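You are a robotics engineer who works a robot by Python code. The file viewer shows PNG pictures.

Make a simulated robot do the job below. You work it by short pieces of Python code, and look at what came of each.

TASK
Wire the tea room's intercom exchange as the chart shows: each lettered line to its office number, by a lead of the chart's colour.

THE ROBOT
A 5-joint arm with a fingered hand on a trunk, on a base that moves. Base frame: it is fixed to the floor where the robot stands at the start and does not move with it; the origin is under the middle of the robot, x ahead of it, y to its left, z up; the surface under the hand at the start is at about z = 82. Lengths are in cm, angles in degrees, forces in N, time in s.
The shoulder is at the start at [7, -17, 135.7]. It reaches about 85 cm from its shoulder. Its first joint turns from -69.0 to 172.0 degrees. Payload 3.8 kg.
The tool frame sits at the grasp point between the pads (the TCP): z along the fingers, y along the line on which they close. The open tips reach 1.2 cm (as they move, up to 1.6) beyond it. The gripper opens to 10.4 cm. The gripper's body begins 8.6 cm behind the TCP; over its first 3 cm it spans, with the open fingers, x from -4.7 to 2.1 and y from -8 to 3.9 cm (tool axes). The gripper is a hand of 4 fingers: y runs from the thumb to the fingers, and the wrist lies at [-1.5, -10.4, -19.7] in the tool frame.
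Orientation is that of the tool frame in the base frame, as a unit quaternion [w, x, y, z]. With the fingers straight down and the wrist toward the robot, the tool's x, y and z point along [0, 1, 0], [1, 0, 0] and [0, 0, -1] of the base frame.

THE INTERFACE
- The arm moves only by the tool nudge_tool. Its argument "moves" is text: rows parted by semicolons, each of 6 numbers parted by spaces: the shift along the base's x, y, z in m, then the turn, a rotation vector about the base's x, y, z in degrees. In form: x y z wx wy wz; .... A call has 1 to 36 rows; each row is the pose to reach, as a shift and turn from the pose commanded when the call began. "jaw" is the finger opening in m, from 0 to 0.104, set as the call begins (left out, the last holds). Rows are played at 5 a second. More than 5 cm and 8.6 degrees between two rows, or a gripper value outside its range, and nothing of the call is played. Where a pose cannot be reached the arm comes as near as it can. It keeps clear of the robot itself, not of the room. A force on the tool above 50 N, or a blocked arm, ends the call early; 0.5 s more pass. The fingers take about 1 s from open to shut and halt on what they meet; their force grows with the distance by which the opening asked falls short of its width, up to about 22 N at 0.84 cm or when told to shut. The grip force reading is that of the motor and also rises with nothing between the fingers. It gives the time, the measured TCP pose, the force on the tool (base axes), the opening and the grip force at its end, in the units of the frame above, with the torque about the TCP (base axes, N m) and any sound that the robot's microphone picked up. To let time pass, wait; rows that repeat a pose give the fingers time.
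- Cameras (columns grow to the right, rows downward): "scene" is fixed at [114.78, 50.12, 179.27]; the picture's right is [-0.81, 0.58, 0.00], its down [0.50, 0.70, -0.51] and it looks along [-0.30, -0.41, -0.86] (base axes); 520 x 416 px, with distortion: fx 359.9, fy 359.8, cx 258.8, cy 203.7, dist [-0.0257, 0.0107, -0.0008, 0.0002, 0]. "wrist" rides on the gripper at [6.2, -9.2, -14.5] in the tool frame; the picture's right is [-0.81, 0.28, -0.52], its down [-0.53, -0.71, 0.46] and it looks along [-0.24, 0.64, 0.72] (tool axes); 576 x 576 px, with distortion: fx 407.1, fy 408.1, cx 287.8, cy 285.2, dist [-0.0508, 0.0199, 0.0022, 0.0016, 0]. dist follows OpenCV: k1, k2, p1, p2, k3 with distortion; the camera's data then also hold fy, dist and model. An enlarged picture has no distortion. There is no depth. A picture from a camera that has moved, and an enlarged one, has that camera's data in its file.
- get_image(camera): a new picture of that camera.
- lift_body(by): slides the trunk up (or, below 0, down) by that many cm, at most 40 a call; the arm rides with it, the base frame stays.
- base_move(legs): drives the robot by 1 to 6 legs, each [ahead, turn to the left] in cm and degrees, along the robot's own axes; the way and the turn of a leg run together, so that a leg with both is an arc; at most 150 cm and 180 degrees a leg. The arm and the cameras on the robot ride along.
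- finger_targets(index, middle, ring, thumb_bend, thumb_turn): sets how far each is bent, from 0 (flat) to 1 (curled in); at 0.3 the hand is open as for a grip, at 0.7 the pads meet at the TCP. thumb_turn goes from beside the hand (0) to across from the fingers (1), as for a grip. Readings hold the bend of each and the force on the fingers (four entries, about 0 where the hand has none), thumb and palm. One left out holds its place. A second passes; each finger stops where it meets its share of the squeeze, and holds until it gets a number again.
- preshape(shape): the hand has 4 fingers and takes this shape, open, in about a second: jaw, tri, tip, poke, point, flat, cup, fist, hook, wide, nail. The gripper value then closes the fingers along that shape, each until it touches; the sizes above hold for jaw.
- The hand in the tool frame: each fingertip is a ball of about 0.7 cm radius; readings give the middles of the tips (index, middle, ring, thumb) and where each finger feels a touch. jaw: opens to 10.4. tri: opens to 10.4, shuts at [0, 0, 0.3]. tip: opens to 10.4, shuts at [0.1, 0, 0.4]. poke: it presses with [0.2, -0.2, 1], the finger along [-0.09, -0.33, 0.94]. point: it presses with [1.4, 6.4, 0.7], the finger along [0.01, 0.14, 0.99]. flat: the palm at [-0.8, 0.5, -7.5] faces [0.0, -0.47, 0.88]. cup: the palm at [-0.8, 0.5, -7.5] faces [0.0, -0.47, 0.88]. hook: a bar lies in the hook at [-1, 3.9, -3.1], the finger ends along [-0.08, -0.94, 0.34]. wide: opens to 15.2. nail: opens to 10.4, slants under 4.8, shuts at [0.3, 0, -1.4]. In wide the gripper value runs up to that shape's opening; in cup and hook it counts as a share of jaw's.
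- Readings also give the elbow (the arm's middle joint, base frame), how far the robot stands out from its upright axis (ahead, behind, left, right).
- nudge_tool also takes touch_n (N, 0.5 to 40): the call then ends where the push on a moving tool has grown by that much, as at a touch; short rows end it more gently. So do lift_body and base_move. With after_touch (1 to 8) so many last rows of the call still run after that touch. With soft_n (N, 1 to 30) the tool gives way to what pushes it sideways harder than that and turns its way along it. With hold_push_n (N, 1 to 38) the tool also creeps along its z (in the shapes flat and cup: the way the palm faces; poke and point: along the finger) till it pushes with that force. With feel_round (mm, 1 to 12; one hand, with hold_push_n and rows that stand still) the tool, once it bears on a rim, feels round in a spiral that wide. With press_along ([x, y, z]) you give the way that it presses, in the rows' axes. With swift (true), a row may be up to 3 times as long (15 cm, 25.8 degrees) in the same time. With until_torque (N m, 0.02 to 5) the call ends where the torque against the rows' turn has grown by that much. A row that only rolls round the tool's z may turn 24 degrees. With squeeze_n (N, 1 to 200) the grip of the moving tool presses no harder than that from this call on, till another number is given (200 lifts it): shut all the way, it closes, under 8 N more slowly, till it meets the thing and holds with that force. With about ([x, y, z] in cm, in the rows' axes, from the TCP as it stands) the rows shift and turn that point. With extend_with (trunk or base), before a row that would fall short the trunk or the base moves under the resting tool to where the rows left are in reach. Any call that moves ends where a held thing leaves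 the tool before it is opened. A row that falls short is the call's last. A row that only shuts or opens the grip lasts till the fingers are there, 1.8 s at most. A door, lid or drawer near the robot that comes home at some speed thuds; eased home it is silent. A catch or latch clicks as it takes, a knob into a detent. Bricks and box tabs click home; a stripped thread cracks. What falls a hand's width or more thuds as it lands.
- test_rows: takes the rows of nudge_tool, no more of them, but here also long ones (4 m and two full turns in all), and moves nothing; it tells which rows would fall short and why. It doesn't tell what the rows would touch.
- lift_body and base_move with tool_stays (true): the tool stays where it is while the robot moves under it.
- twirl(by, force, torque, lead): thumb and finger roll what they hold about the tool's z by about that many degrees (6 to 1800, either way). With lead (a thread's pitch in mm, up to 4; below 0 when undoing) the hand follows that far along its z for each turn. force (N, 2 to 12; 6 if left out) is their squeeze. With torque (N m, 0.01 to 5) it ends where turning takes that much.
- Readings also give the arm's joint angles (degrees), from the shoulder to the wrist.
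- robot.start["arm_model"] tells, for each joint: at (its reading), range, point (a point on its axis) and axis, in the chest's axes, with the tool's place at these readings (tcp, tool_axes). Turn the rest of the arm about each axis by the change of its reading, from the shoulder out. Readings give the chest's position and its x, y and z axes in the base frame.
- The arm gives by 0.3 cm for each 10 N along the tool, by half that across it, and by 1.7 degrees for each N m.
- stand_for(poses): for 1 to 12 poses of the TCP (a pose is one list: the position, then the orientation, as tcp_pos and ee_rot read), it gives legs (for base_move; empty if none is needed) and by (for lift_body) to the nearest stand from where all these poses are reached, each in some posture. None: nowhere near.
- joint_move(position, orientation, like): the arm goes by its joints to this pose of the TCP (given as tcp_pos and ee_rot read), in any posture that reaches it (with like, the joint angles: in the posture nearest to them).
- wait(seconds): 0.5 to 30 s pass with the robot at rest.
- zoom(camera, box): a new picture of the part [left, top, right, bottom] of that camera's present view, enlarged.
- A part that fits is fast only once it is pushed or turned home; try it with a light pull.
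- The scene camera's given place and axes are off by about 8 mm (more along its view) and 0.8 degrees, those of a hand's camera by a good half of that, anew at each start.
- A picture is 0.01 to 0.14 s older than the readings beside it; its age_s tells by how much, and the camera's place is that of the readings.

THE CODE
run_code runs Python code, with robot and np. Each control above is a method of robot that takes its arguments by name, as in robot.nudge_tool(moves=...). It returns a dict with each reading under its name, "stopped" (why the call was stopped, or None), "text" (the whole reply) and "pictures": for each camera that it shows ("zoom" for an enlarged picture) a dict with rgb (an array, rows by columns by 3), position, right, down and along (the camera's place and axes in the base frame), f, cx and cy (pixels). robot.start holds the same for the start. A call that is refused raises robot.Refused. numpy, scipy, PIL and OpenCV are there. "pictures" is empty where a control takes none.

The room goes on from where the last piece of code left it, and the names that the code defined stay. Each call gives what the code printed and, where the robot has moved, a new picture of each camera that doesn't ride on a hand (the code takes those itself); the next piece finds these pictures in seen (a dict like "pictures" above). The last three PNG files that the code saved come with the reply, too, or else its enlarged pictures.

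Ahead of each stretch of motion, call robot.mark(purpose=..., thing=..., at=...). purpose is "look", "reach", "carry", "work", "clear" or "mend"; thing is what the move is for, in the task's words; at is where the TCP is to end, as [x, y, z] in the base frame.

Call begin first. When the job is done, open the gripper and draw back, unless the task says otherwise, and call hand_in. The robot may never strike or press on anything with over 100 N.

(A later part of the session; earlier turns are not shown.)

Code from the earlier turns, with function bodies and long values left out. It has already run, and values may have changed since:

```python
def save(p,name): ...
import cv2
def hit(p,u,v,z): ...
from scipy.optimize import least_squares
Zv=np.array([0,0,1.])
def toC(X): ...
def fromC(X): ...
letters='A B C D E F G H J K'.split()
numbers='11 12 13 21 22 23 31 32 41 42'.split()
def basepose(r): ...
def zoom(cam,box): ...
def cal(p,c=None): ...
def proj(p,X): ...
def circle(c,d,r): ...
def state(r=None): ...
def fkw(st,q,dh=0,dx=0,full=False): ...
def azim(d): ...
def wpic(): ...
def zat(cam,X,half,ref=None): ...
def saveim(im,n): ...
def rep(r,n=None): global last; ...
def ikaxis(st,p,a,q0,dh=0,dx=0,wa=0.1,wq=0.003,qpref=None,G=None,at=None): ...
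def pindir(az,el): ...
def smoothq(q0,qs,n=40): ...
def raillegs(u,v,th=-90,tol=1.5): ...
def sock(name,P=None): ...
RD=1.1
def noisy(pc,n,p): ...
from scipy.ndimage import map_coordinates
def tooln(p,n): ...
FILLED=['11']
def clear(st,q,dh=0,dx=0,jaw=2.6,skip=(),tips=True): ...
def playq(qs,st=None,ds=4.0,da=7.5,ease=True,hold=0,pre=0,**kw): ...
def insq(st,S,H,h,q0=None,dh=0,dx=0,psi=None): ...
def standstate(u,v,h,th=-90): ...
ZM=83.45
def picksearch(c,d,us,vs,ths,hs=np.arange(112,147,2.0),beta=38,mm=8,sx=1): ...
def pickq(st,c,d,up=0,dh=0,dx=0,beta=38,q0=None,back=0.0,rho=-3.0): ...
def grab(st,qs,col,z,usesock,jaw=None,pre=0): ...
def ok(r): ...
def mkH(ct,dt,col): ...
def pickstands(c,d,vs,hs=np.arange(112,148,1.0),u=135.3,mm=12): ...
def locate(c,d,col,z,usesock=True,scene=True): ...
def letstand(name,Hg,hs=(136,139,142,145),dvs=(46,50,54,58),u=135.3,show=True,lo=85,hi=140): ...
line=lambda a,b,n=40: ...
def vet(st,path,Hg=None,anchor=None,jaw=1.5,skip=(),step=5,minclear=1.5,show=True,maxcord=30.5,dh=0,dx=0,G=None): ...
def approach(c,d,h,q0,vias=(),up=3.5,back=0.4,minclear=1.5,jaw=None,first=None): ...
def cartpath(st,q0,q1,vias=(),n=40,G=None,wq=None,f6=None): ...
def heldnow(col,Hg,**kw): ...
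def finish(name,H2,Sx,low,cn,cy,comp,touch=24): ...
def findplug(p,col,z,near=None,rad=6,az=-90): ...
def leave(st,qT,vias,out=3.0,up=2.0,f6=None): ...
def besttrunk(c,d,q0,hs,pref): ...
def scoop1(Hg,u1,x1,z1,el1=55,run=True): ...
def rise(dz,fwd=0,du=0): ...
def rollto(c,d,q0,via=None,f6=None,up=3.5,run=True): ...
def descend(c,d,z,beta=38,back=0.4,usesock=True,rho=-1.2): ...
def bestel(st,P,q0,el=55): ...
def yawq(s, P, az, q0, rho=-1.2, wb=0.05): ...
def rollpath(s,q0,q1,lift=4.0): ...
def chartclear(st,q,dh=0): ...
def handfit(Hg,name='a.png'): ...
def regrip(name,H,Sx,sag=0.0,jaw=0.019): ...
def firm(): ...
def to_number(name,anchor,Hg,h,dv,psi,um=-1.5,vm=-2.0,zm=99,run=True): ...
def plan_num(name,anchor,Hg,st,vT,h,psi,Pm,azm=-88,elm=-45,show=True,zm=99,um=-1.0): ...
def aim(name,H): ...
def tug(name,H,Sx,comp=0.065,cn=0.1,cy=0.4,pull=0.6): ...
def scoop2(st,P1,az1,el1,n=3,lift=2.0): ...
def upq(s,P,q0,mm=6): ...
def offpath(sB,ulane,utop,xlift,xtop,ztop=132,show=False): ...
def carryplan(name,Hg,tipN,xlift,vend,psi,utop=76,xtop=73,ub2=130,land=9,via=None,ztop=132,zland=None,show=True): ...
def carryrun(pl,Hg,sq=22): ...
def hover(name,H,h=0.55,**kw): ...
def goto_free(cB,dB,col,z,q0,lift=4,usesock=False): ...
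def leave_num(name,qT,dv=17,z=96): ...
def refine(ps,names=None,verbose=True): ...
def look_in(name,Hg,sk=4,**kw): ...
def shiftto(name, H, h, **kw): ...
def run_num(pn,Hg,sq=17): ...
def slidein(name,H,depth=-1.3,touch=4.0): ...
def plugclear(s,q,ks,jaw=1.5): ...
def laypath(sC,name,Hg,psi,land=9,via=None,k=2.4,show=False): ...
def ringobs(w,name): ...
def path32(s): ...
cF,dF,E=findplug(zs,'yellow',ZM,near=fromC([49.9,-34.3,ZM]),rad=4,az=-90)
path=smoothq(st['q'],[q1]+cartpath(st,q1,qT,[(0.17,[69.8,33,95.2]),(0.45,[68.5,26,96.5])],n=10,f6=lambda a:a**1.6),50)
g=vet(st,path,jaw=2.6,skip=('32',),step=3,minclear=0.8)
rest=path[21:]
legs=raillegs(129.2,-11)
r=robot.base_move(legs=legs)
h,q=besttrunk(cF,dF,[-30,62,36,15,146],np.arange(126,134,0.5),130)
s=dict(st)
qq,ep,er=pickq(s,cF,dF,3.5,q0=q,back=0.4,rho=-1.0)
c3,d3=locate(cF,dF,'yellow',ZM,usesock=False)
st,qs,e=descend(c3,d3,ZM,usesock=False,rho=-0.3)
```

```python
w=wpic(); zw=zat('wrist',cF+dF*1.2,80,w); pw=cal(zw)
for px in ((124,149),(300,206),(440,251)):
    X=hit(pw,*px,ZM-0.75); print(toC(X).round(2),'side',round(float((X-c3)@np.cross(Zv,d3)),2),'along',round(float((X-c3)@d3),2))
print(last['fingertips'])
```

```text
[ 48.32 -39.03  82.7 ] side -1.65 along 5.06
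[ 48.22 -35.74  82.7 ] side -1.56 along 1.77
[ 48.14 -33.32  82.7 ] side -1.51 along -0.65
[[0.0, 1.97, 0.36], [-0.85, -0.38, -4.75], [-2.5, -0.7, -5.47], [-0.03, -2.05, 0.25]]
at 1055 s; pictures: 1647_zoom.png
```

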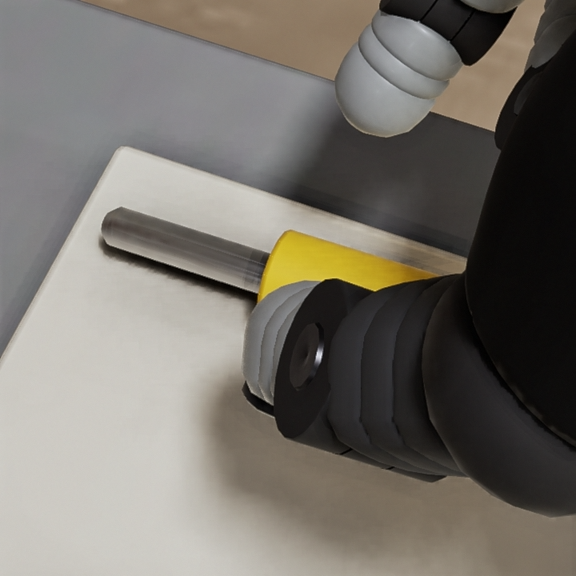

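```python
ct,dt=grab(st,qs,'yellow',ZM,False)
Hg=mkH(ct,dt,'yellow'); st=state(); vb=basepose(last)[1]
for P in ([64,vb-38,98],[68,vb-42,98]):
    p1=scoop2(st,P,-85,45); print(P); vet(st,p1,Hg,step=10,minclear=0)
```

```text
[17] t=1058.9 stop=stopped in row 15: the force on the tool changed by as much as was asked; the commanded pose now lies on the row's line, as far along as the tool got tcpC=[ 49.9  -33.09  84.19] F=[-0.5, -0.6, 1.7] M=[-0.05, 0.02, -0.01] w=2.56 g=0.1 q=[-28.9  62.2  32.2  17.7 142.7] base=[129.1 -12.  -90.  130.5]
   ['finger forces: [0.0, 0.1, 0.0, 0.1, 1.1, 0.0]', 'touch: [-, -, -, [-0.48, -2.2, 1.15]]', "stopped in row 15: the force on the tool changed by as much as was asked; the commanded pose now lies on the row's line, as far along as the tool got"]
[[0.0, 1.97, 0.36], [-0.85, -0.38, -4.75], [-2.5, -0.7, -5.47], [0.08, -1.98, 0.25]]
  grip point over the axis -0.02 rho -0.4
[5] t=1060.4 stop=None tcpC=[ 49.85 -33.01  84.12] F=[0.9, -0.7, 2.4] M=[0.0, -0.07, 0.02] w=1.1 g=8.0 q=[-28.2  61.9  31.6  17.7 142. ] base=[129.1 -11.9 -90.  130.5]
   ['mean force: [0.45, 0.71, 4.16]', 'finger forces: [7.7, 0.1, 0.0, 0.0, 10.6, 0.0]', 'touch: [[0.08, 0.63, 0.42], -, -, [-0.09, -0.94, 0.65]]']
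   miss [-0.04  0.04  0.25] [-0.06  0.13 -0.07]
[[0.14, 1.18, 0.48], [-0.75, -0.34, -5.2], [-2.45, -0.68, -5.96], [0.11, -1.16, 0.28]] contacts outward [-0.01  0.41]
  scores [97, 97, 63, 61, 30, 30, 26, 26, 18, 15]
  fit: edges [array([28, 19, 15,  5])] cost 1.0 dims 
  in hand [0.37 0.01 1.04] [ 0.79 -0.03  0.61] angle 37.7 height -0.0 0.007
  depth -0.17
[64, np.float64(-49.93947820924719), 98]
    [-35.  66.  36.  22. 155.] [ 50.7 -35.2  86.1] az-85 el5 ('table', 2.8, 0) m 17  tip-0.2
    [-33.  67.  36.  36. 164.] [ 55.4 -39.5  88.6] az-82 el17 ('table', 4.2, 13) m 8  tip3.3
    [-23.  65.  31.  51. 164.] [ 58.7 -43.8  92.6] az-77 el32 ('table', 7.0, 13) m 8  tip8.4
    [-11.  62.  29.  64. 164.] [ 64.  -49.9  98. ] az-68 el50 ('table', 10.7, 16) m 8  tip15.1
  vet {'cl': 0.4, 'cord': 0.0, 'tip': -3.2, 'dq': 1.7, 'm': 8.0} OK
[68, np.float64(-53.93947820924719), 98]
    [-35.  66.  36.  21. 153.] [ 50.8 -35.3  85.9] az-84 el4 ('table', 2.6, 0) m 19  tip-0.5
    [-34.  67.  39.  34. 164.] [ 56.  -40.3  88.2] az-81 el17 ('table', 3.9, 13) m 8  tip2.9
    [-25.  65.  37.  48. 164.] [ 60.9 -45.8  92.1] az-74 el31 ('table', 6.5, 13) m 8  tip7.9
    [-13.  61.  41.  56. 164.] [ 68.  -53.9  98. ] az-65 el51 ('table', 10.9, 16) m 8  tip15.1
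  vet {'cl': 0.4, 'cord': 0.0, 'tip': -3.2, 'dq': 1.6, 'm': 8.0} OK
at 1060 s; pictures: scene, b.png
```

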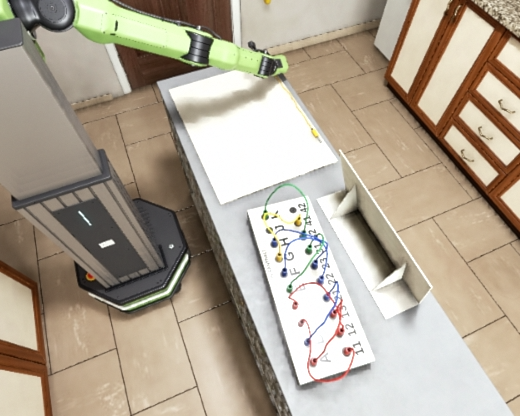

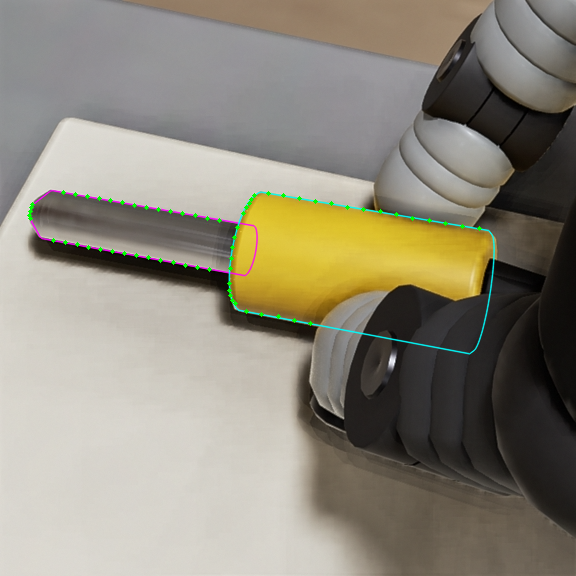

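```python
def drag(st,path,rear0,dh):
    r_=np.array(rear0,float); Ps=[]
    for q in path:
        p,R=fkw(st,q); Ps.append(toC(p+R@(Hg['ct']-4.5*Hg['dt'])))
    Ps+=[Ps[-1]+[0,0,z] for z in np.linspace(0,dh,8)]
    for P in Ps:
        l=np.sqrt(max(28.8**2-(P[2]-ZM)**2,0)); d=P[:2]-r_; n=np.linalg.norm(d)
        if n>l: r_+=d/n*(n-l)
    return r_.round(1),(r_-d/n*8.9).round(1)
for P in ([70,vb-42,96],[76,vb-42,96],[80,vb-42,96],[78,vb-46,96]):
    p1=scoop2(st,P,-85,45); p,R=fkw(st,p1[-1]); a=toC(R@Hg['dt']); print(np.round(P),p1[-1].round(),'az',round(azim(a)),'el',round(np.degrees(np.arcsin(a[2]))),drag(st,p1,[49,-0.7],9)); vet(st,p1,Hg,show=False,minclear=0)
```

```text
[ 70. -54.  96.] [-15.  60.  45.  54. 164.] az -68 el 50 (array([ 59.2, -31.9]), array([ 55.3, -23.9]))
  vet {'cl': 0.4, 'cord': 0.0, 'tip': -3.2, 'dq': 1.5, 'm': 8.0} OK
[ 76. -54.  96.] [-19.  59.  54.  55. 164.] az -62 el 52 (array([ 62.8, -33.3]), array([ 57.9, -25.9]))
  vet {'cl': 0.4, 'cord': 0.0, 'tip': -3.2, 'dq': 1.7, 'm': 8.0} OK
[ 80. -54.  96.] [-22.  59.  60.  54. 164.] az -60 el 53 (array([ 65.3, -34.3]), array([ 59.9, -27.3]))
  vet {'cl': 0.4, 'cord': 0.0, 'tip': -3.1, 'dq': 1.9, 'm': 8.0} OK
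[ 78. -58.  96.] [-18.  58.  63.  42. 164.] az -66 el 51 (array([ 64.7, -37.3]), array([ 59.8, -30. ]))
  vet {'cl': 0.4, 'cord': 0.0, 'tip': -3.2, 'dq': 1.6, 'm': 8.0} OK
at 1060 s; pictures: none, as the robot has not moved
```

```python
st=state(); p1=scoop2(st,[79,vb-42,96],-85,45); assert vet(st,p1,Hg,show=False,minclear=0)
robot.mark(purpose='carry',thing='yellow lead, plug for line J',at=[round(float(x),1) for x in sock('J')+Zv*7])
r=playq(p1,st,ds=3.5,squeeze_n=20); ok(r); print(r['fingertips'])
r=robot.lift_body(by=round(139-basepose(last)[3],1)); rep(r); ok(r)
H3=handfit(Hg,'b.png')
zs=zat('scene',fromC([62,-28,83.5]),40); save(zs,'a.png')
```

```text
vet {'cl': 0.4, 'cord': 0.0, 'tip': -3.1, 'dq': 1.9, 'm': 8.0} OK
[13] t=1063.6 stop=None tcpC=[ 78.47 -53.64  96.09] F=[-0.4, 0.2, -0.6] M=[0.06, 0.02, 0.02] w=0.85 g=8.7 q=[-21.1  58.9  59.5  53.  163.9] base=[129.  -12.  -90.  130.5]
   ['finger forces: [9.0, 0.0, 0.1, 0.0, 8.8, 0.0]', 'touch: [[0.04, 0.74, 0.44], -, -, [0.02, -0.69, 0.38]]']
   miss [ 0.13 -0.18 -0.08] [ 0.22 -0.11 -0.15]
[[0.14, 1.18, 0.48], [-0.82, -0.24, -5.86], [-2.57, -0.46, -6.63], [0.11, -1.16, 0.28]]
[None] t=1065.3 stop=None tcpC=[ 78.34 -53.61 104.56] F=[-0.3, 0.3, 0.3] M=[-0.01, -0.01, 0.03] w=0.85 g=8.9 q=[-21.2  59.1  59.5  53.1 164. ] base=[129.  -11.9 -90.  139. ]
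   ['finger forces: [9.0, 0.0, 0.0, 0.0, 8.8, 0.0]', 'touch: [[-0.02, 0.8, 0.41], -, -, [0.0, -0.62, 0.41]]']
  in hand [0.3  0.03 1.07] [ 0.78 -0.01  0.62] depth -0.11
at 1065 s; pictures: scene, b.png, a.png
```

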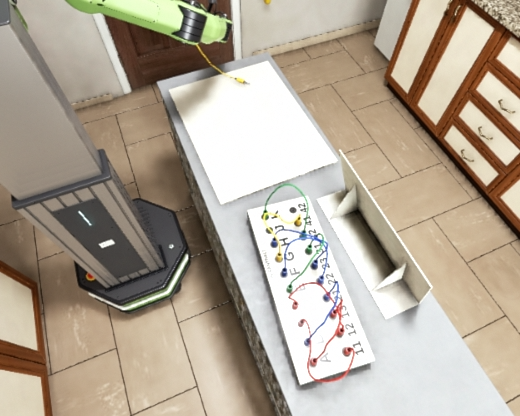

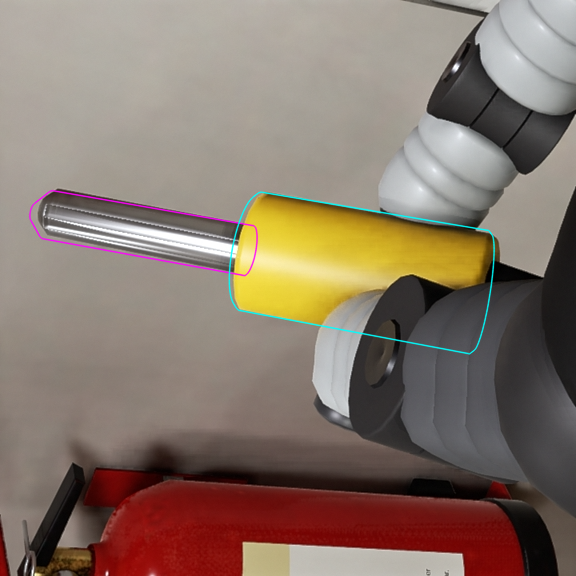

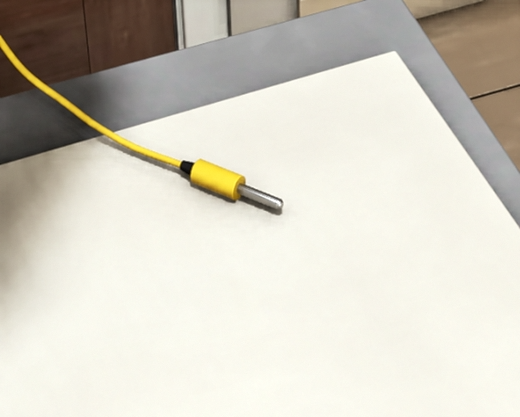

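```python
Hg=mkH(np.array([0.32,-0.02,1.03]),np.array([0.785,-0.015,0.62]),'yellow')
cN,dN,E=findplug(zs,'yellow',ZM,near=fromC([63,-30,ZM]),rad=6,az=120); tipN=toC(cN+dN*4.4); print(tipN)
letstand('J',Hg,hs=(139,),dvs=(45,47.3,50),u=129.2)
HH=3.4
for lane,xl,utop,xtop in ((61.5,56,72,76.5),):
    try:
        plan=carryplan('J',Hg,np.array([lane,tipN[1]-0.5,0]),xl,81,119,utop=utop,xtop=xtop,ub2=129.2,ztop=127.5,via=[(0.42,[79,21,104]),(0.74,[85,30,98])],show=True); print(plan['good'],plan['vb2'])
    except AssertionError as e: print('assert',e)
```

```text
found [ 63.18 -31.51  83.45] az 127.6 [84, 78, 58, 43, 27]
[ 60.5  -28.02  83.45]
   (139, 78.7, 124.0, 41, 0.0, ('H', 0.3, 7), array([-20.,  45.,  89., -13., -14.]))
   (139, 81.0, 118.0, 48, 0.0, ('H', 0.3, 7), array([-14.,  41.,  88., -19., -17.]))
   (139, 83.7, 116.0, 51, 0.0, ('H', 0.3, 7), array([ -7.,  37.,  84., -23., -21.]))
fold [('table', 16.8), ('table', 16.3), ('table', 16.3), ('table', 16.3)]
   up [ 61.5 -20.9 112.8] [  9.  57.  28.  53. 164.] 64
   up [ 61.5 -25.1 119.3] [ 20.  56.  27.  52. 164.] 73
   up [ 61.7 -28.5 125.3] [ 29.  54.  27.  50. 164.] 82
   up [ 63.1 -32.  126.9] [ 35.  51.  27.  46. 160.] 84
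   up [ 67.3 -40.8 127.5] [ 45.  42.  27.  33. 146.] 82
   up [ 72.  -49.  127.5] [ 54.  34.  27.  16. 134.] 72
  vet {'cl': 14.3, 'cord': 0.0, 'tip': 20.9, 'dq': 3.7, 'm': 8.0} OK
    [ 50.  35.  22.  26. 122.] [ 72.1   7.1 121.4] az-73 el67 ('chart', 15.5, 18) m 20  tip39.2
    [ 31.  39.  36.  27. 130.] [ 72.8  13.6 113.5] az-68 el63 ('chart', 9.5, 18) m 34  tip31.0
    [ 22.  41.  49.  17. 118.] [ 74.   14.8 111.3] az-56 el47 ('chart', 10.0, 16) m 47  tip28.2
    [ 14.  44.  62.   6. 103.] [ 75.4  16.4 108.9] az-51 el29 ('chart', 11.0, 16) m 60  tip24.5
    [ 8. 46. 72. -4. 87.] [ 77.1  18.6 106.4] az-47 el9 ('chart', 13.1, 16) m 69  tip20.3
    [  1.  47.  82. -13.  70.] [ 79.3  21.4 103.7] az-43 el-10 ('K', 12.7, 6) m 62  tip15.9
    [ -6.  48.  92. -20.  52.] [ 82.3  25.2 101. ] az-37 el-30 ('K', 9.2, 6) m 52  tip11.6
    [-13.  48. 100. -24.  32.] [85.  29.2 98.6] az-30 el-49 ('K', 7.9, 6) m 44  tip7.9
    [-17.  48. 101. -27.  10.] [83.5 32.1 96.4] az-25 el-71 ('H', 6.0, 6) m 43  tip4.7
    [-16.  47.  96. -25. -11.] [79.5 33.5 94.1] az96 el-90 ('K', 3.2, 0) m 48  tip2.2
  vet {'cl': 3.2, 'cord': 0.0, 'tip': 2.2, 'dq': 4.2, 'm': 18.9} OK
  cord to the landed plug [39. 31. 29. 28. 28. 28. 29. 31. 32. 30.]
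True 27.479484789584117
at 1065 s; pictures: none, as the robot has not moved
```

```python
sc=dict(seen['scene']); sc['cam']='scene'; pc=cal(sc)
print('counter end',[toC(hit(pc,*px,82.3)).round(1) for px in ((157,80),(268,55))])
for u,v,az in ((72,12,-65),(72,15,-65),(73,12,-90),(73,15,-90),(75,13,-110),(75,16,-110)):
    c=fromC([u,v,ZM]); d=pindir(az,0); o=picksearch(c,d,[129.2],[44,47,50,53,56,59],[-90],hs=np.arange(120,146,1.0),mm=20)
    if not o: print(u,v,az,'none'); continue
    x=sorted(o,key=lambda x:x[2]+abs(x[5]))[0]; s=standstate(129.2,x[2],x[3]); q=x[7]
    p,R,pts=fkw(s,q,0,0,True); print(u,v,az,'stand',x[2],x[3],clear(s,q,tips=False),plugclear(s,q,['K'],2.6),'wrist',toC(pts[3]).round(0),'elbow',toC(pts[2]).round(0))
plan=carryplan('J',Hg,np.array([62.3,tipN[1]+0.5,0]),57.5,79.2,123,utop=71,xtop=73,ub2=129.2,ztop=127.5,via=[(0.42,[78.5,22,104]),(0.74,[85,30,98])],show=True); print(plan['good'],plan['vb2'])
```

```text
counter end [array([ 92.7, -45.7,  82.3]), array([ 46.6, -42.9,  82.3])]
72 12 -65 stand 44 142.0 ('table', 1.0, 13) {'K': (4.1, 20)} wrist [75. 29. 99.] elbow [ 88.  44. 120.]
72 15 -65 stand 44 145.0 ('table', 1.0, 13) {'K': (3.3, 19)} wrist [75. 32. 99.] elbow [ 89.  44. 121.]
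73 12 -90 stand 53 130.0 ('table', 1.1, 13) {'K': (3.8, 19)} wrist [83. 26. 99.] elbow [ 84.  51. 112.]
73 15 -90 stand 56 130.0 ('table', 1.1, 13) {'K': (1.2, 19)} wrist [83. 29. 99.] elbow [ 84.  54. 112.]
75 13 -110 stand 53 126.0 ('table', 0.9, 13) {'K': (5.2, 18)} wrist [89. 22. 99.] elbow [ 85.  50. 106.]
75 16 -110 stand 56 126.0 ('panel', 0.8, 16) {'K': (2.3, 18)} wrist [89. 25. 99.] elbow [ 85.  53. 106.]
fold [('table', 16.8), ('table', 16.3), ('table', 16.3), ('chart', 15.1)]
   up [ 62.3 -19.1 112.8] [  9.  57.  30.  52. 164.] 64
   up [ 62.3 -23.7 119.3] [ 21.  54.  27.  52. 164.] 75
   up [ 62.5 -27.5 125.3] [ 31.  53.  27.  48. 163.] 82
   up [ 63.6 -30.2 126.9] [ 36.  50.  27.  46. 159.] 85
   up [ 67.1 -36.8 127.5] [ 44.  43.  27.  37. 148.] 84
   up [ 71.  -43.  127.5] [ 50.  37.  27.  27. 139.] 79
  vet {'cl': 13.5, 'cord': 0.0, 'tip': 21.4, 'dq': 2.8, 'm': 8.0} OK
    [ 41.  38.  26.  33. 133.] [ 70.8  10.1 119.1] az-73 el72 ('chart', 11.3, 18) m 24  tip37.0
    [ 23.  43.  42.  28. 138.] [ 71.8  15.2 113.5] az-68 el63 ('chart', 7.9, 18) m 34  tip31.1
    [ 15.  46.  54.  18. 125.] [ 73.2  16.5 111.1] az-54 el47 ('chart', 8.4, 16) m 47  tip27.9
    [  7.  49.  65.   9. 108.] [ 74.8  18.1 108.6] az-47 el27 ('chart', 9.8, 16) m 63  tip24.0
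    [ 0. 51. 75.  1. 91.] [ 76.8  20.2 106. ] az-42 el7 ('chart', 12.4, 16) m 66  tip19.7
    [-7. 53. 84. -6. 73.] [ 79.3  22.8 103.3] az-37 el-13 ('K', 11.6, 6) m 59  tip15.3
    [-14.  54.  93. -11.  55.] [ 82.6  26.2 100.6] az-30 el-32 ('K', 8.7, 6) m 51  tip11.1
    [-20.  54. 100. -14.  34.] [85.1 29.7 98.3] az-23 el-51 ('K', 7.7, 6) m 44  tip7.5
    [-23.  54. 101. -16.  12.] [83.4 32.2 96.4] az-18 el-72 ('H', 5.9, 6) m 43  tip4.7
    [-23.  52.  96. -17.  -8.] [79.5 33.5 94.1] az88 el-90 ('K', 3.3, 0) m 43  tip2.2
  vet {'cl': 3.3, 'cord': 0.0, 'tip': 2.2, 'dq': 4.1, 'm': 20.4} OK
  cord to the landed plug [36. 31. 29. 28. 28. 28. 29. 31. 31. 29.]
True 29.979484789584117
at 1065 s; pictures: none, as the robot has not moved
```

```python
plan=carryplan('J',Hg,np.array([63,-26.5,0]),58.5,79.2,123,utop=71.5,xtop=75.5,ub2=129.2,ztop=127.5,via=[(0.42,[78,20,104]),(0.74,[84.6,29.5,97.8])],show=False); assert plan['good']
r=robot.base_move(legs=[[round(basepose(last)[1]-plan['vb2'],1),0]]); rep(r); ok(r)
zs=zat('scene',fromC([66,-26,83.5]),40); save(zs,'a.png')
```

```text
fold [('table', 16.8), ('table', 16.3), ('table', 16.3), ('chart', 13.8)]
  vet {'cl': 12.7, 'cord': 0.0, 'tip': 21.6, 'dq': 2.8, 'm': 8.0} OK
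  vet {'cl': 3.3, 'cord': 0.0, 'tip': 2.2, 'dq': 4.0, 'm': 19.1} OK
  cord to the landed plug [38. 31. 29. 28. 28. 28. 29. 31. 32. 31.]
[None] t=1068.1 stop=None tcpC=[ 78.44  -9.65 104.57] F=[-0.3, 0.0, -0.8] M=[0.04, -0.01, -0.03] w=0.72 g=8.4 q=[-21.1  59.1  59.5  53.1 164.1] base=[129.1  31.9 -90.1 139. ]
   ['finger forces: [8.2, 0.0, 0.0, 0.0, 8.6, 0.1]', 'touch: [[0.01, 0.81, 0.51], -, -, [0.03, -0.62, 0.41]]']
at 1068 s; pictures: scene, a.png
```

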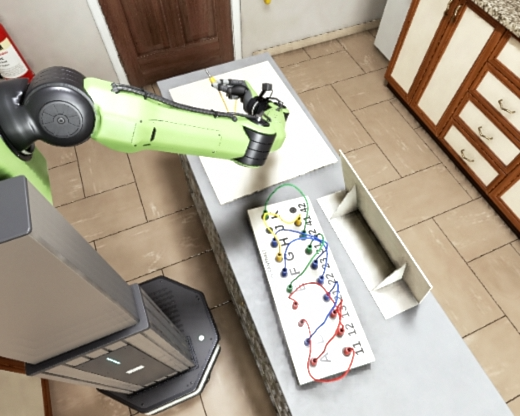

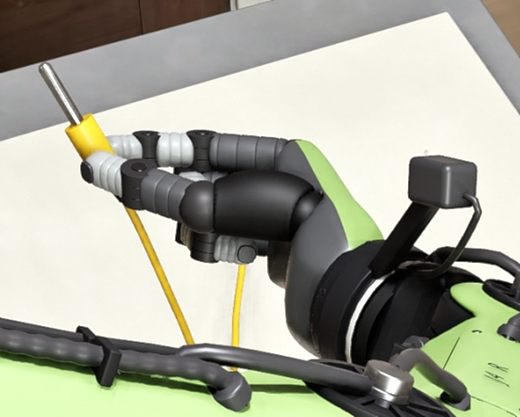

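```python
w=wpic(); save(w,'a.png'); print(proj(cal(w),fromC([64,-30,ZM])), proj(cal(zs),fromC([63.2,-31.5,ZM])), proj(cal(zs),fromC([66,-26,ZM])))
for px in ((241,268),(236,345)): print(toC(hit(cal(zs),*px,ZM)))
```

```text
[[477.62 149.4 ]] [[268.63 140.26]] [[258.   212.13]]
[ 68.55 -22.09  83.45]
[ 70.97 -16.52  83.45]
at 1068 s; pictures: a.png
```

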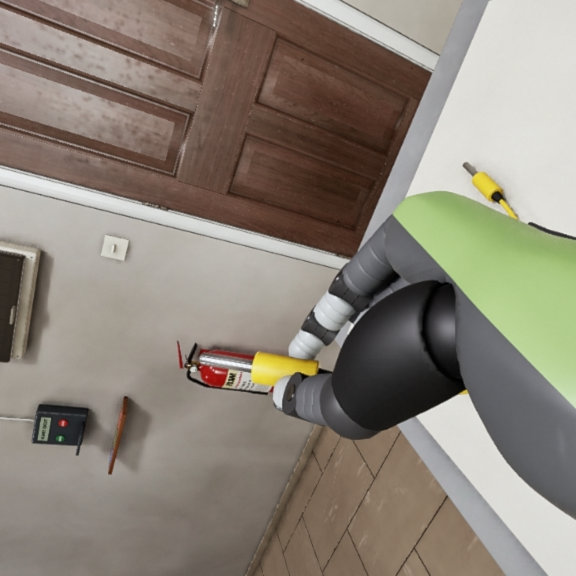

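```python
zw=zoom('wrist',[440,140,540,240]); save(zw,'a.png')
cN,dN,E=findplug(zw,'yellow',ZM,near=hit(cal(w),485,184,ZM),rad=3,az=-100); tipN=toC(cN+dN*4.4); print(tipN)
```

```text
found [ 67.06 -26.66  83.45] az -109.6 [106, 57, 24, 19, 18]
[ 65.58 -30.81  83.46]
at 1068 s; pictures: a.png
```

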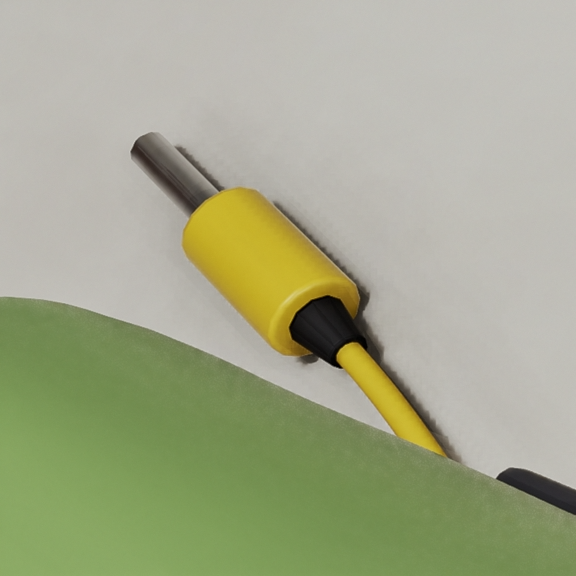

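```python
st=state(); ub,vb,th,hb=basepose(last); vend=79.5; S=sock('J')
sC=standstate(129.2,vend,hb); qa,ep,ea=insq(sC,S,Hg,2.2,psi=122); qh=insq(sC,S,Hg,3.4,q0=qa)[0]; print(qa.round(),ea)
qD,ep,ea=ikaxis(sC,fromC([77.5,19,103]),pindir(-38,-42),np.array([-5,48,82,-15,45.]),wa=0.02,wq=0.01,at=Hg['dt']); print(qD.round(),ea)
# the roll, here over the mat
p1=smoothq(st['q'],cartpath(st,st['q'],qD,[(0.5,[77.5,vb-52,105.5])],n=8,f6=lambda a:1-(1-a)**1.6),50); g1=vet(st,p1,Hg,step=5)
rear=fromC([68.6,-22.4,ZM]); print('cord',np.round([np.linalg.norm((lambda p,R:p+R@(Hg['ct']-4.5*Hg['dt']))(*fkw(st,q))-rear)+4 for q in p1[::5]]))
for v in (50,60,70,vend): s=standstate(129.2,v,hb); p,R,pts=fkw(s,qD,0,0,True); print(v,clear(s,qD),toC(pts[3]).round(0),toC(pts[2]).round(0))
sC['q']=qD; p2=smoothq(qD,cartpath(sC,qD,qh,[(0.55,[84.8,29.5,97.8])],n=8)+[qa],40); g2=vet(sC,p2,Hg,step=5)
for c_,az in (([76.5,5,ZM],-105),([77,7,ZM],-95),([76,4,ZM],-115)): print(c_,az); pickstands(fromC(c_),pindir(az,0),[40,43,46,49,52],u=129.2)
```

```text
[-22.  51.  96. -19.  -8.] 0.0005543259774801417
[  5.  44.  80. -14.  34.] 6.169427174490149
    [-24.  65.  65.  44. 153.] [ 78.7 -11.9 104.8] az-46 el42 ('chart', 15.5, 22) m 19  tip21.3
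    [-25.  69.  70.  35. 141.] [ 78.3 -13.9 105.3] az-36 el29 ('chart', 18.2, 22) m 31  tip21.0
    [-25.  72.  75.  27. 129.] [ 78.1 -15.6 105.1] az-30 el17 ('chart', 20.3, 23) m 41  tip19.8
    [-23.  72.  79.  18. 116.] [ 77.7 -17.7 105.5] az-28 el6 ('chart', 21.7, 23) m 43  tip19.1
    [-19.  70.  82.  10. 102.] [ 77.5 -19.6 105.5] az-28 el-3 ('table', 21.6, 6) m 47  tip18.4
    [-15.  65.  84.   3.  89.] [ 77.5 -21.5 105.4] az-30 el-10 ('table', 21.3, 6) m 51  tip17.7
    [-10.  60.  85.  -3.  76.] [ 77.3 -23.2 105. ] az-34 el-17 ('table', 20.8, 6) m 56  tip16.7
    [-5. 54. 84. -8. 62.] [ 77.4 -25.  104.6] az-38 el-23 ('table', 20.3, 6) m 60  tip15.7
    [  0.  49.  83. -12.  48.] [ 77.4 -26.7 103.8] az-41 el-30 ('table', 19.5, 6) m 61  tip14.4
    [  5.  44.  80. -14.  34.] [ 77.3 -28.4 102.9] az-44 el-38 ('table', 18.5, 6) m 64  tip12.9
  vet {'cl': 14.1, 'cord': 0.0, 'tip': 12.9, 'dq': 2.9, 'm': 10.0} OK
cord [29. 28. 28. 27. 27. 28. 28. 28. 27. 27.]
50 ('table', 18.3, 6) [ 83.  10. 112.] [ 89.  38. 115.]
60 ('K', 17.7, 22) [ 83.  20. 112.] [ 89.  48. 115.]
70 ('K', 16.4, 19) [ 83.  30. 112.] [ 89.  58. 115.]
79.5 ('K', 12.5, 6) [ 83.  40. 112.] [ 89.  67. 115.]
    [  0.  45.  85. -14.  31.] [ 79.5  20.9 102.1] az-41 el-43 ('K', 11.2, 6) m 59  tip11.8
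    [ -5.  46.  90. -14.  27.] [ 81.4  23.  101.1] az-38 el-48 ('K', 9.6, 6) m 54  tip10.5
    [-10.  47.  94. -15.  23.] [ 83.1  25.2 100. ] az-35 el-54 ('K', 8.3, 6) m 50  tip9.1
    [-14.  49.  98. -16.  18.] [84.3 27.5 98.9] az-31 el-60 ('K', 7.5, 6) m 46  tip7.6
    [-18.  50. 101. -16.  12.] [84.8 29.7 97.7] az-28 el-67 ('K', 6.9, 6) m 43  tip6.1
    [-21.  52. 101. -17.   5.] [83.8 31.7 96.5] az-25 el-76 ('K', 6.2, 6) m 43  tip4.8
    [-23.  54.  99. -18.  -3.] [81.  33.  95.7] az-24 el-86 ('H', 4.6, 6) m 43  tip3.8
    [-22.  51.  96. -19.  -8.] [79.5 33.5 94.1] az87 el-90 ('K', 3.2, 0) m 44  tip2.2
  vet {'cl': 3.2, 'cord': 0.0, 'tip': 2.2, 'dq': 1.5, 'm': 42.9} OK
[76.5, 5, 83.45] -105
   v43 h126 (125-126) m21 q[-28.  58. 111. -75. 151.]
   v46 h125 (125-126) m28 q[-20.  54. 108. -77. 144.]
   v49 h124 (123-125) m35 q[-12.  50. 105. -78. 137.]
   v52 h122 (121-123) m34 q[ -5.  48. 103. -81. 131.]
[77, 7, 83.45] -95
   v46 h126 (125-127) m21 q[-32.  63. 110. -64. 151.]
   v49 h127 (126-127) m33 q[-22.  54. 105. -64. 139.]
   v52 h127 (126-127) m41 q[-14.  49. 100. -64. 131.]
[76, 4, 83.45] -115
   v40 h126 (125-126) m17 q[-26.  55. 112. -84. 155.]
   v43 h124 (124-125) m23 q[-19.  53. 111. -87. 149.]
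   v46 h122 (122-123) m25 q[-11.  51. 109. -90. 143.]
   v49 h119 (119-120) m21 q[ -3.  50. 108. -94. 136.]
   v52 h115 (114-116) m16 q[  6.  48. 106. -99. 129.]
at 1068 s; pictures: none, as the robot has not moved
```

```python
assert g1 and g2
r=playq(p1,st,ds=3.5,da=8.0,squeeze_n=20); ok(r); print(r['fingertips'])
H3=handfit(Hg,'b.png'); save(wpic(),'c.png')
zs=zat('scene',fromC([72,-26,90]),45); save(zs,'a.png')
```

```text
[16] t=1071.8 stop=None tcpC=[ 77.72 -27.63 103.36] F=[-0.1, 0.3, -0.3] M=[-0.01, -0.03, 0.01] w=0.86 g=8.7 q=[  4.9  43.9  79.5 -13.   33.9] base=[129.   32.2 -90.1 139.2]
   ['finger forces: [8.0, 0.0, 0.1, 0.1, 8.4, 0.0]', 'touch: [[0.03, 0.83, 0.49], -, -, [0.05, -0.55, 0.37]]']
   miss [-0.06  0.31 -0.01] [-0.04  0.01  0.15]
[[0.13, 1.26, 0.37], [-0.82, -0.24, -5.86], [-2.57, -0.46, -6.63], [0.09, -1.11, 0.33]]
  in hand [ 0.35 -0.    0.99] [ 0.8  -0.01  0.6 ] depth -0.19
at 1072 s; pictures: scene, b.png, c.png, a.png
```

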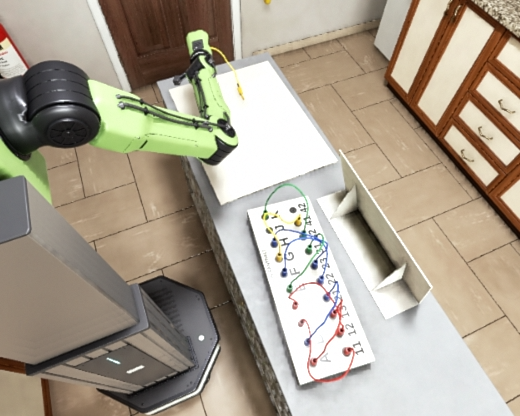

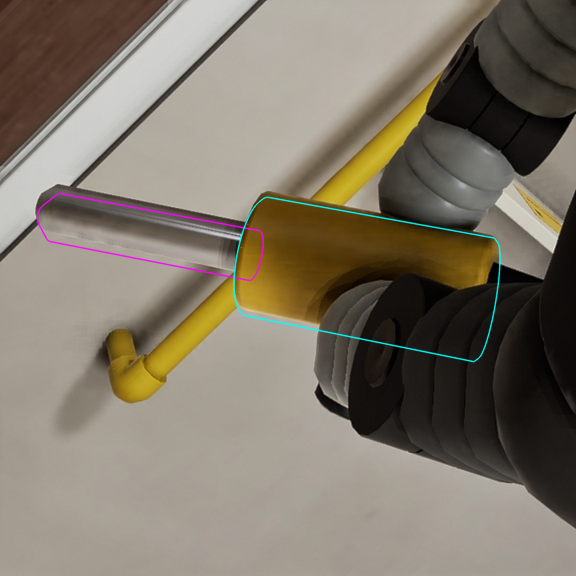

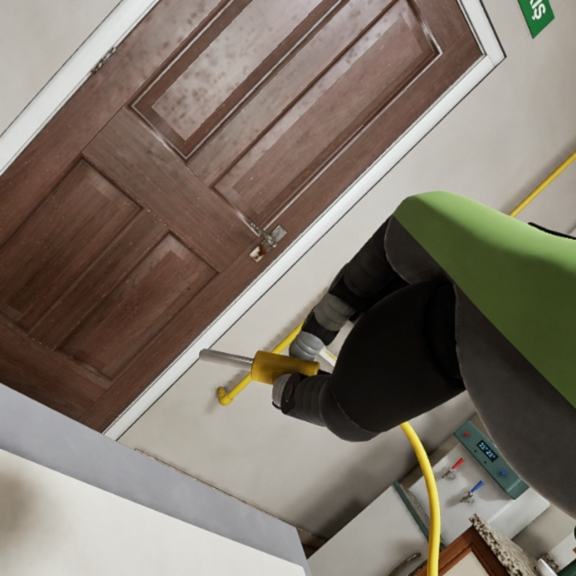

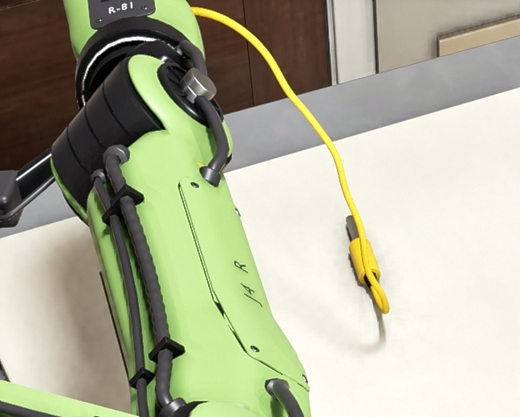

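```python
Hg=mkH((Hg['ct']+H3['ct'])/2,(Hg['dt']+H3['dt'])/2,'yellow')
legs=raillegs(129.2,79.5); print(legs); r=robot.base_move(legs=legs); rep(r); ok(r)
save(wpic(),'b.png'); zs=zat('scene',fromC([75,15,88]),55); save(zs,'a.png')
```

```text
[[-47.3, 0]]
[None] t=1075.3 stop=None tcpC=[ 77.69  20.22 103.27] F=[0.5, 0.1, 0.1] M=[-0.01, 0.02, 0.0] w=0.87 g=8.9 q=[  4.9  44.   79.4 -12.9  34.1] base=[129.1  80.2 -90.1 139.3]
   ['finger forces: [8.1, 0.1, 0.0, 0.0, 8.6, 0.0]', 'touch: [[-0.07, 0.8, 0.52], -, -, [0.02, -0.65, 0.43]]']
at 1076 s; pictures: scene, b.png, a.png
```

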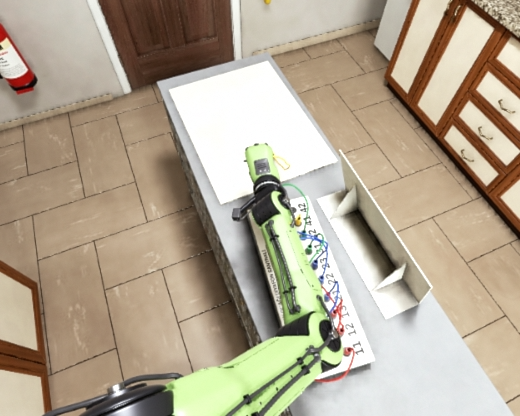

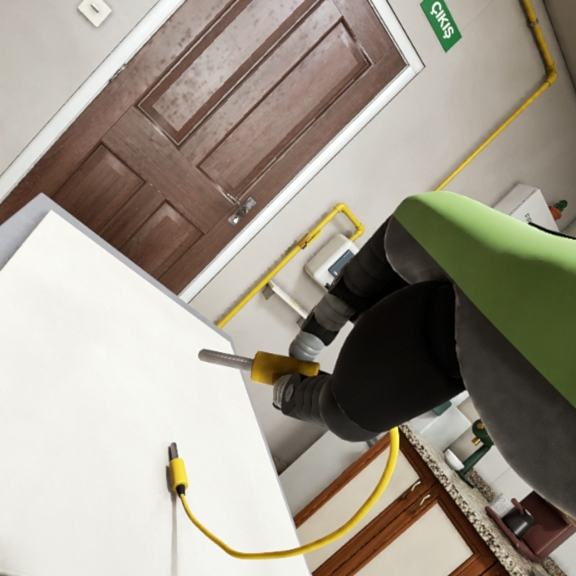

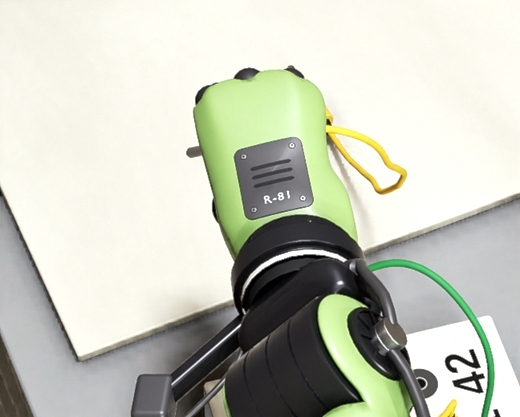

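```python
st=state(); S=sock('J'); qa,ep,ea=insq(st,S,Hg,2.2,psi=121); qh=insq(st,S,Hg,3.2,q0=qa)[0]
p2=smoothq(st['q'],cartpath(st,st['q'],qh,[(0.55,[85,30,97.6])],n=8)+[qa],40); assert vet(st,p2,Hg,step=40)
r=playq(p2[:28],st,ds=2.6); ok(r); rest=p2[28:]
save(wpic(),'b.png'); zs=zat('scene',fromC([78,30,92]),45); save(zs,'a.png')
```

```text
[-19.  48.  95. -20. -11.] [79.5 33.5 94.1] az87 el-90 ('K', 3.2, 0) m 47  tip2.2
  vet {'cl': 3.2, 'cord': 0.0, 'tip': 2.2, 'dq': 1.5, 'm': 43.3} OK
[8] t=1077.7 stop=None tcpC=[85.09 31.85 97.07] F=[-0.6, 0.0, 0.0] M=[-0.02, -0.01, 0.03] w=0.87 g=9.3 q=[-18.5  47.8 100.6 -18.4   5.2] base=[129.1  80.3 -90.1 139.4]
   ['finger forces: [8.1, 0.1, 0.0, 0.0, 8.5, 0.0]', 'touch: [[-0.01, 0.77, 0.45], -, -, [0.02, -0.62, 0.38]]']
   miss [ 0.02  0.1  -0.1 ] [-0.02 -0.15 -0.17]
at 1078 s; pictures: scene, b.png, a.png
```

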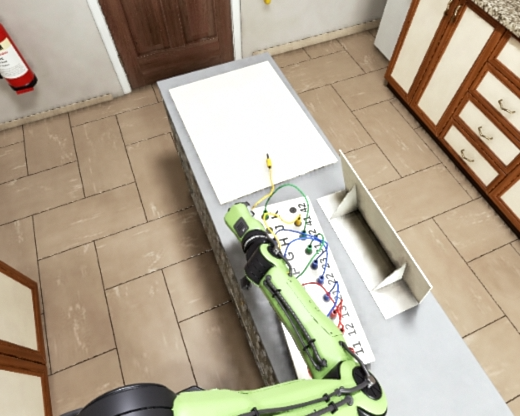

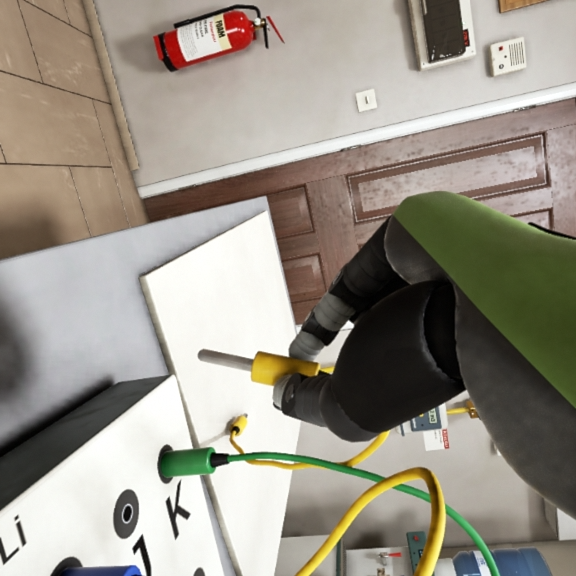

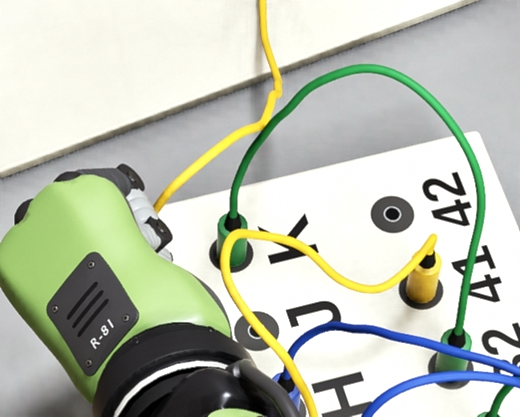

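```python
r=playq(rest,state(),ds=1.8); ok(r); print(r['fingertips'])
H,H2=look_in('J',Hg)
```

```text
[5] t=1079.1 stop=None tcpC=[79.96 33.96 94.56] F=[0.8, -0.8, 0.0] M=[0.0, -0.04, 0.01] w=0.87 g=9.1 q=[-19.1  48.6  95.5 -20.6 -11.1] base=[129.1  80.3 -90.1 139.4]
   ['finger forces: [8.2, 0.1, 0.0, 0.1, 8.5, 0.0]', 'touch: [[-0.01, 0.81, 0.47], -, -, [0.01, -0.58, 0.38]]']
   miss [-0.06 -0.09 -0.03] [ 0.16  0.14 -0.02]
[[0.13, 1.26, 0.37], [-0.82, -0.24, -5.86], [-2.57, -0.46, -6.63], [0.09, -1.11, 0.33]]
  sockets [] rings ['J'] noise [-0.03  0.17 -0.17  0.02  0.   -0.  ] max res 0.004
  scores [69, 69, 66, 66, 41, 39, 37, 36, 29, 19]
  fit: edges [array([25, 16,  6,  5])] cost 1.4 dims 
  in hand [ 0.27 -0.04  1.02] [ 0.81 -0.04  0.59] angle 36.1
  tip - socket [0.01 0.24 2.14] [ 0.    0.03 -1.  ]
    -0.35 71 14 [0.01 0.22 2.14] [ 0.01  0.03 -1.  ] [ 0.27 -0.04  1.04]
    0 72 14 [-0.05  0.12  2.08] [ 0.01  0.05 -1.  ] [0.22 0.05 1.2 ]
    0.35 72 14 [-0.05  0.12  2.08] [ 0.01  0.05 -1.  ] [0.22 0.05 1.19]
  tip - socket [-0.05  0.12  2.08] [ 0.01  0.05 -1.  ] [0.22 0.05 1.2 ] [ 0.82 -0.04  0.58]
at 1079 s; pictures: scene, a.png, b.png, c.png
```

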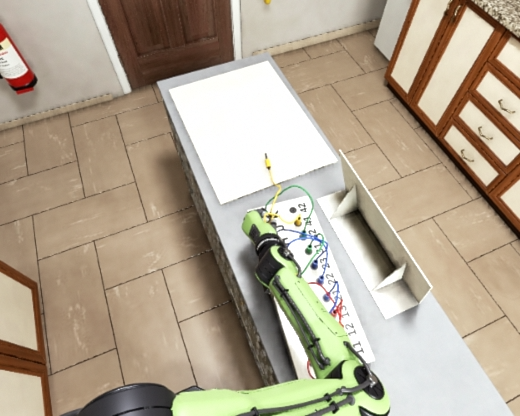

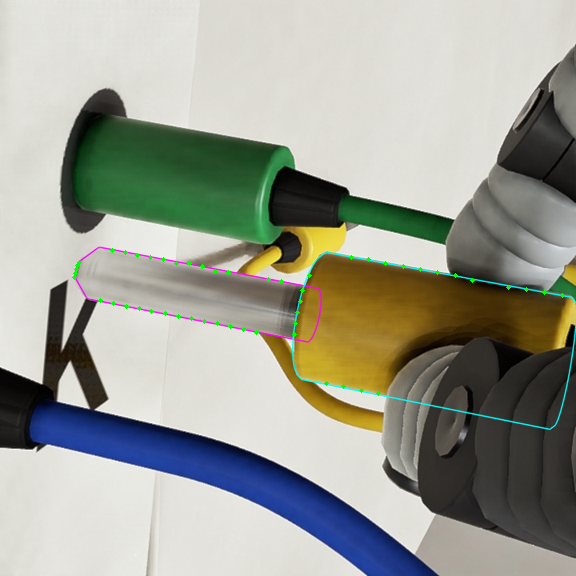

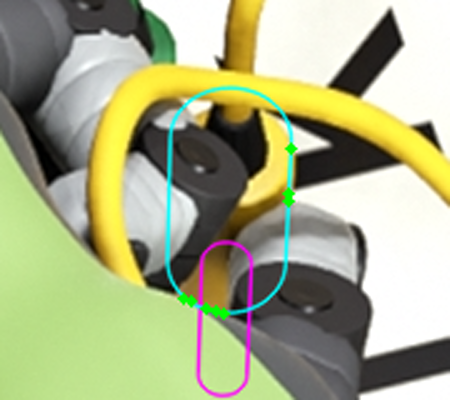

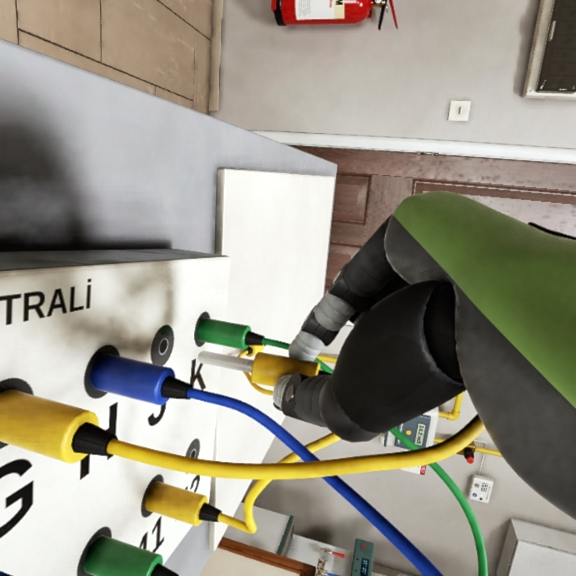

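```python
def arcobs(w,name,n0):
    pc=noisy(cal(w),n0,w); X=sock(name)
    if (X-pc['position'])@pc['along']<3: return None
    uv=proj(pc,X)[0]
    if min(uv)<25 or max(uv)>551: return None
    dist=np.linalg.norm(X-pc['position']); half=float(np.clip(2.2*407/dist,48,80)); x0=np.clip(uv[0]-half,0,576-2*half); y0=np.clip(uv[1]-half,0,576-2*half)
    z=zoom('wrist',[int(x0),int(y0),int(x0+2*half),int(y0+2*half)]); pz=noisy(cal(z),n0,z); rgb=cv2.GaussianBlur(z['rgb'].astype(np.float32),(0,0),1.0); g=rgb.max(-1); sat=g-rgb.min(-1)
    v=pc['position']-X; a0=np.arctan2(v[1],v[0]); out=[]; ppc=z['f']/dist
    for a in a0+np.radians(np.arange(-100,101,8)):
        e=np.array([np.cos(a),np.sin(a),0]); t_=np.cross(Zv,e); P=X+e*RD; p0=proj(pz,P)[0]; tt=proj(pz,P+t_*0.05)[0]-p0; nn=np.array([tt[1],-tt[0]]); nn/=np.linalg.norm(nn)
        if nn@(p0-proj(pz,X)[0])<0: nn=-nn
        s=np.arange(-0.2*ppc,0.2*ppc,0.5); pts=p0+s[:,None]*nn
        if pts.min()<1 or pts.max()>574: continue
        pr=map_coordinates(g,pts[:,::-1].T,order=1); sa=map_coordinates(sat,pts[:,::-1].T,order=1); d=np.gradient(pr); k=d.argmax()
        if k<12 or k>len(s)-13 or pr[k+10]-pr[k-10]<50 or sa[k+10]>35 or sa[k-10]>35: continue
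        ww=np.maximum(d[k-5:k+6],0); out.append((P,pts[k-5:k+6].T@ww/ww.sum(),nn))
    return dict(z=z,pts=out,ppc=ppc) if len(out)>=8 else None
def refine2(w,verbose=True):
    n0=refine_old([w],verbose=False); rg=[(k,m) for k in letters+numbers if k not in FILLED for m in [ringobs(w,k)] if m and m['score']>0.4]
    near=sorted(letters+numbers,key=lambda k:np.linalg.norm(sock(k)-cal(w)['position']))[:10]
    ar=[(k,m) for k in near for m in [arcobs(w,k,n0)] if m]
    def f(x):
        n=x[:6]; out=[n/([0.15]*3+[0.15]*3),[x[6]/0.04]]
        for k,m in rg: out.append((proj(noisy(cal(m['z']),n,m['z']),sock(k))[0]-m['uv'])/m['ppc']/0.012)
        for k,m in ar:
            pz=noisy(cal(m['z']),n,m['z']); P=np.array([a[0] for a in m['pts']]); U=np.array([a[1] for a in m['pts']]); N=np.array([a[2] for a in m['pts']])
            out.append((((proj(pz,P)-U)*N).sum(1)/m['ppc']+x[6])/0.04)
        return np.concatenate(out)
    s=least_squares(f,np.r_[n0,0],loss='soft_l1',f_scale=1.0)
    if verbose: print('  rings',[k for k,_ in rg],'arcs',[(k,len(m['pts'])) for k,m in ar],'noise',s.x.round(2),'old',n0.round(2),'rms',round(float(np.sqrt(np.mean(s.fun[7:]**2))),2))
    return s.x[:6]
refine_old=refine
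w=wpic(); n2=refine2(w); n1=refine_old([w])
for n_ in (n1,n2): t,R=tooln(w,n_); print(toC(t+R@H['Gt']-sock('J')))
im=w['rgb'].copy(); save(w,'a.png')
```

```text
rings ['J'] arcs [('H', 26)] noise [ 0.01  0.25 -0.12  0.07 -0.04  0.16  0.  ] old [-0.03  0.17 -0.17  0.02  0.   -0.  ] rms 0.3
  sockets [] rings ['J'] noise [-0.03  0.17 -0.17  0.02  0.   -0.  ] max res 0.004
[0.01 0.24 2.14]
[0.04 0.33 2.2 ]
at 1079 s; pictures: a.png
```

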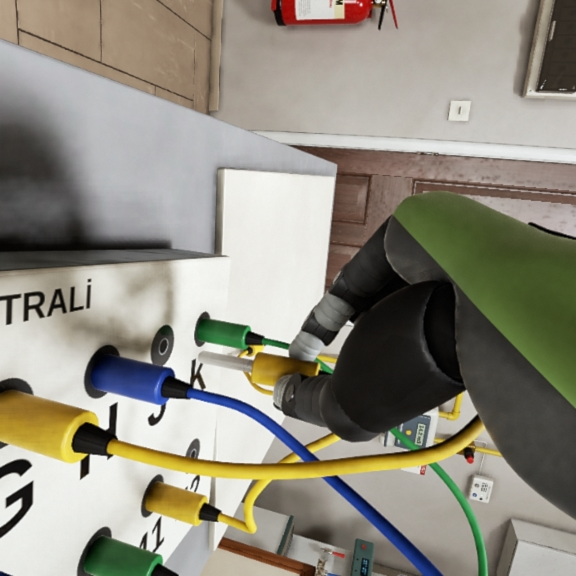

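```python
def refine2(w,verbose=True):
    n0=refine_old([w],verbose=False); rg=[(k,m) for k in letters+numbers if k not in FILLED for m in [ringobs(w,k)] if m and m['score']>0.4]
    near=[k for k in letters+numbers if np.linalg.norm(sock(k)-cal(w)['position'])<27]
    ar=[(k,m) for k in near for m in [arcobs(w,k,n0)] if m]
    def f(x):
        n=x[:6]; out=[n/([0.15]*3+[0.15]*3),[x[6]/0.04]]
        for k,m in rg: out.append((proj(noisy(cal(m['z']),n,m['z']),sock(k))[0]-m['uv'])/m['ppc']/0.012)
        for k,m in ar:
            pz=noisy(cal(m['z']),n,m['z']); P=np.array([a[0] for a in m['pts']]); U=np.array([a[1] for a in m['pts']]); N=np.array([a[2] for a in m['pts']])
            out.append((((proj(pz,P)-U)*N).sum(1)/m['ppc']+x[6])/0.04)
        return np.concatenate(out)
    s=least_squares(f,np.r_[n0,0],loss='soft_l1',f_scale=1.0)
    if verbose: print('  rings',[k for k,_ in rg],'arcs',[(k,len(m['pts'])) for k,m in ar],'noise',s.x.round(2),'old',n0.round(2),'rms',round(float(np.sqrt(np.mean(s.fun[7:]**2))),2))
    return s.x[:6]
n2=refine2(w); t,R=tooln(w,n2); print(toC(t+R@H['Gt']-sock('J')))
z=zoom('wrist',[70,290,250,470]); pz=noisy(cal(z),n2,z); im=z['rgb'].copy()
for k in ('K','J','H','42'): cv2.polylines(im,[np.round(proj(pz,circle(sock(k),Zv,RD))).astype(np.int32)],True,(255,0,0),1)
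saveim(im,'a.png')
```

```text
rings ['J'] arcs [('H', 26), ('J', 20), ('K', 26), ('41', 23)] noise [ 0.04  0.31 -0.05 -0.03 -0.16  0.07  0.  ] old [-0.03  0.17 -0.17  0.02  0.   -0.  ] rms 0.31
[0.07 0.39 2.26]
at 1079 s; pictures: a.png
```

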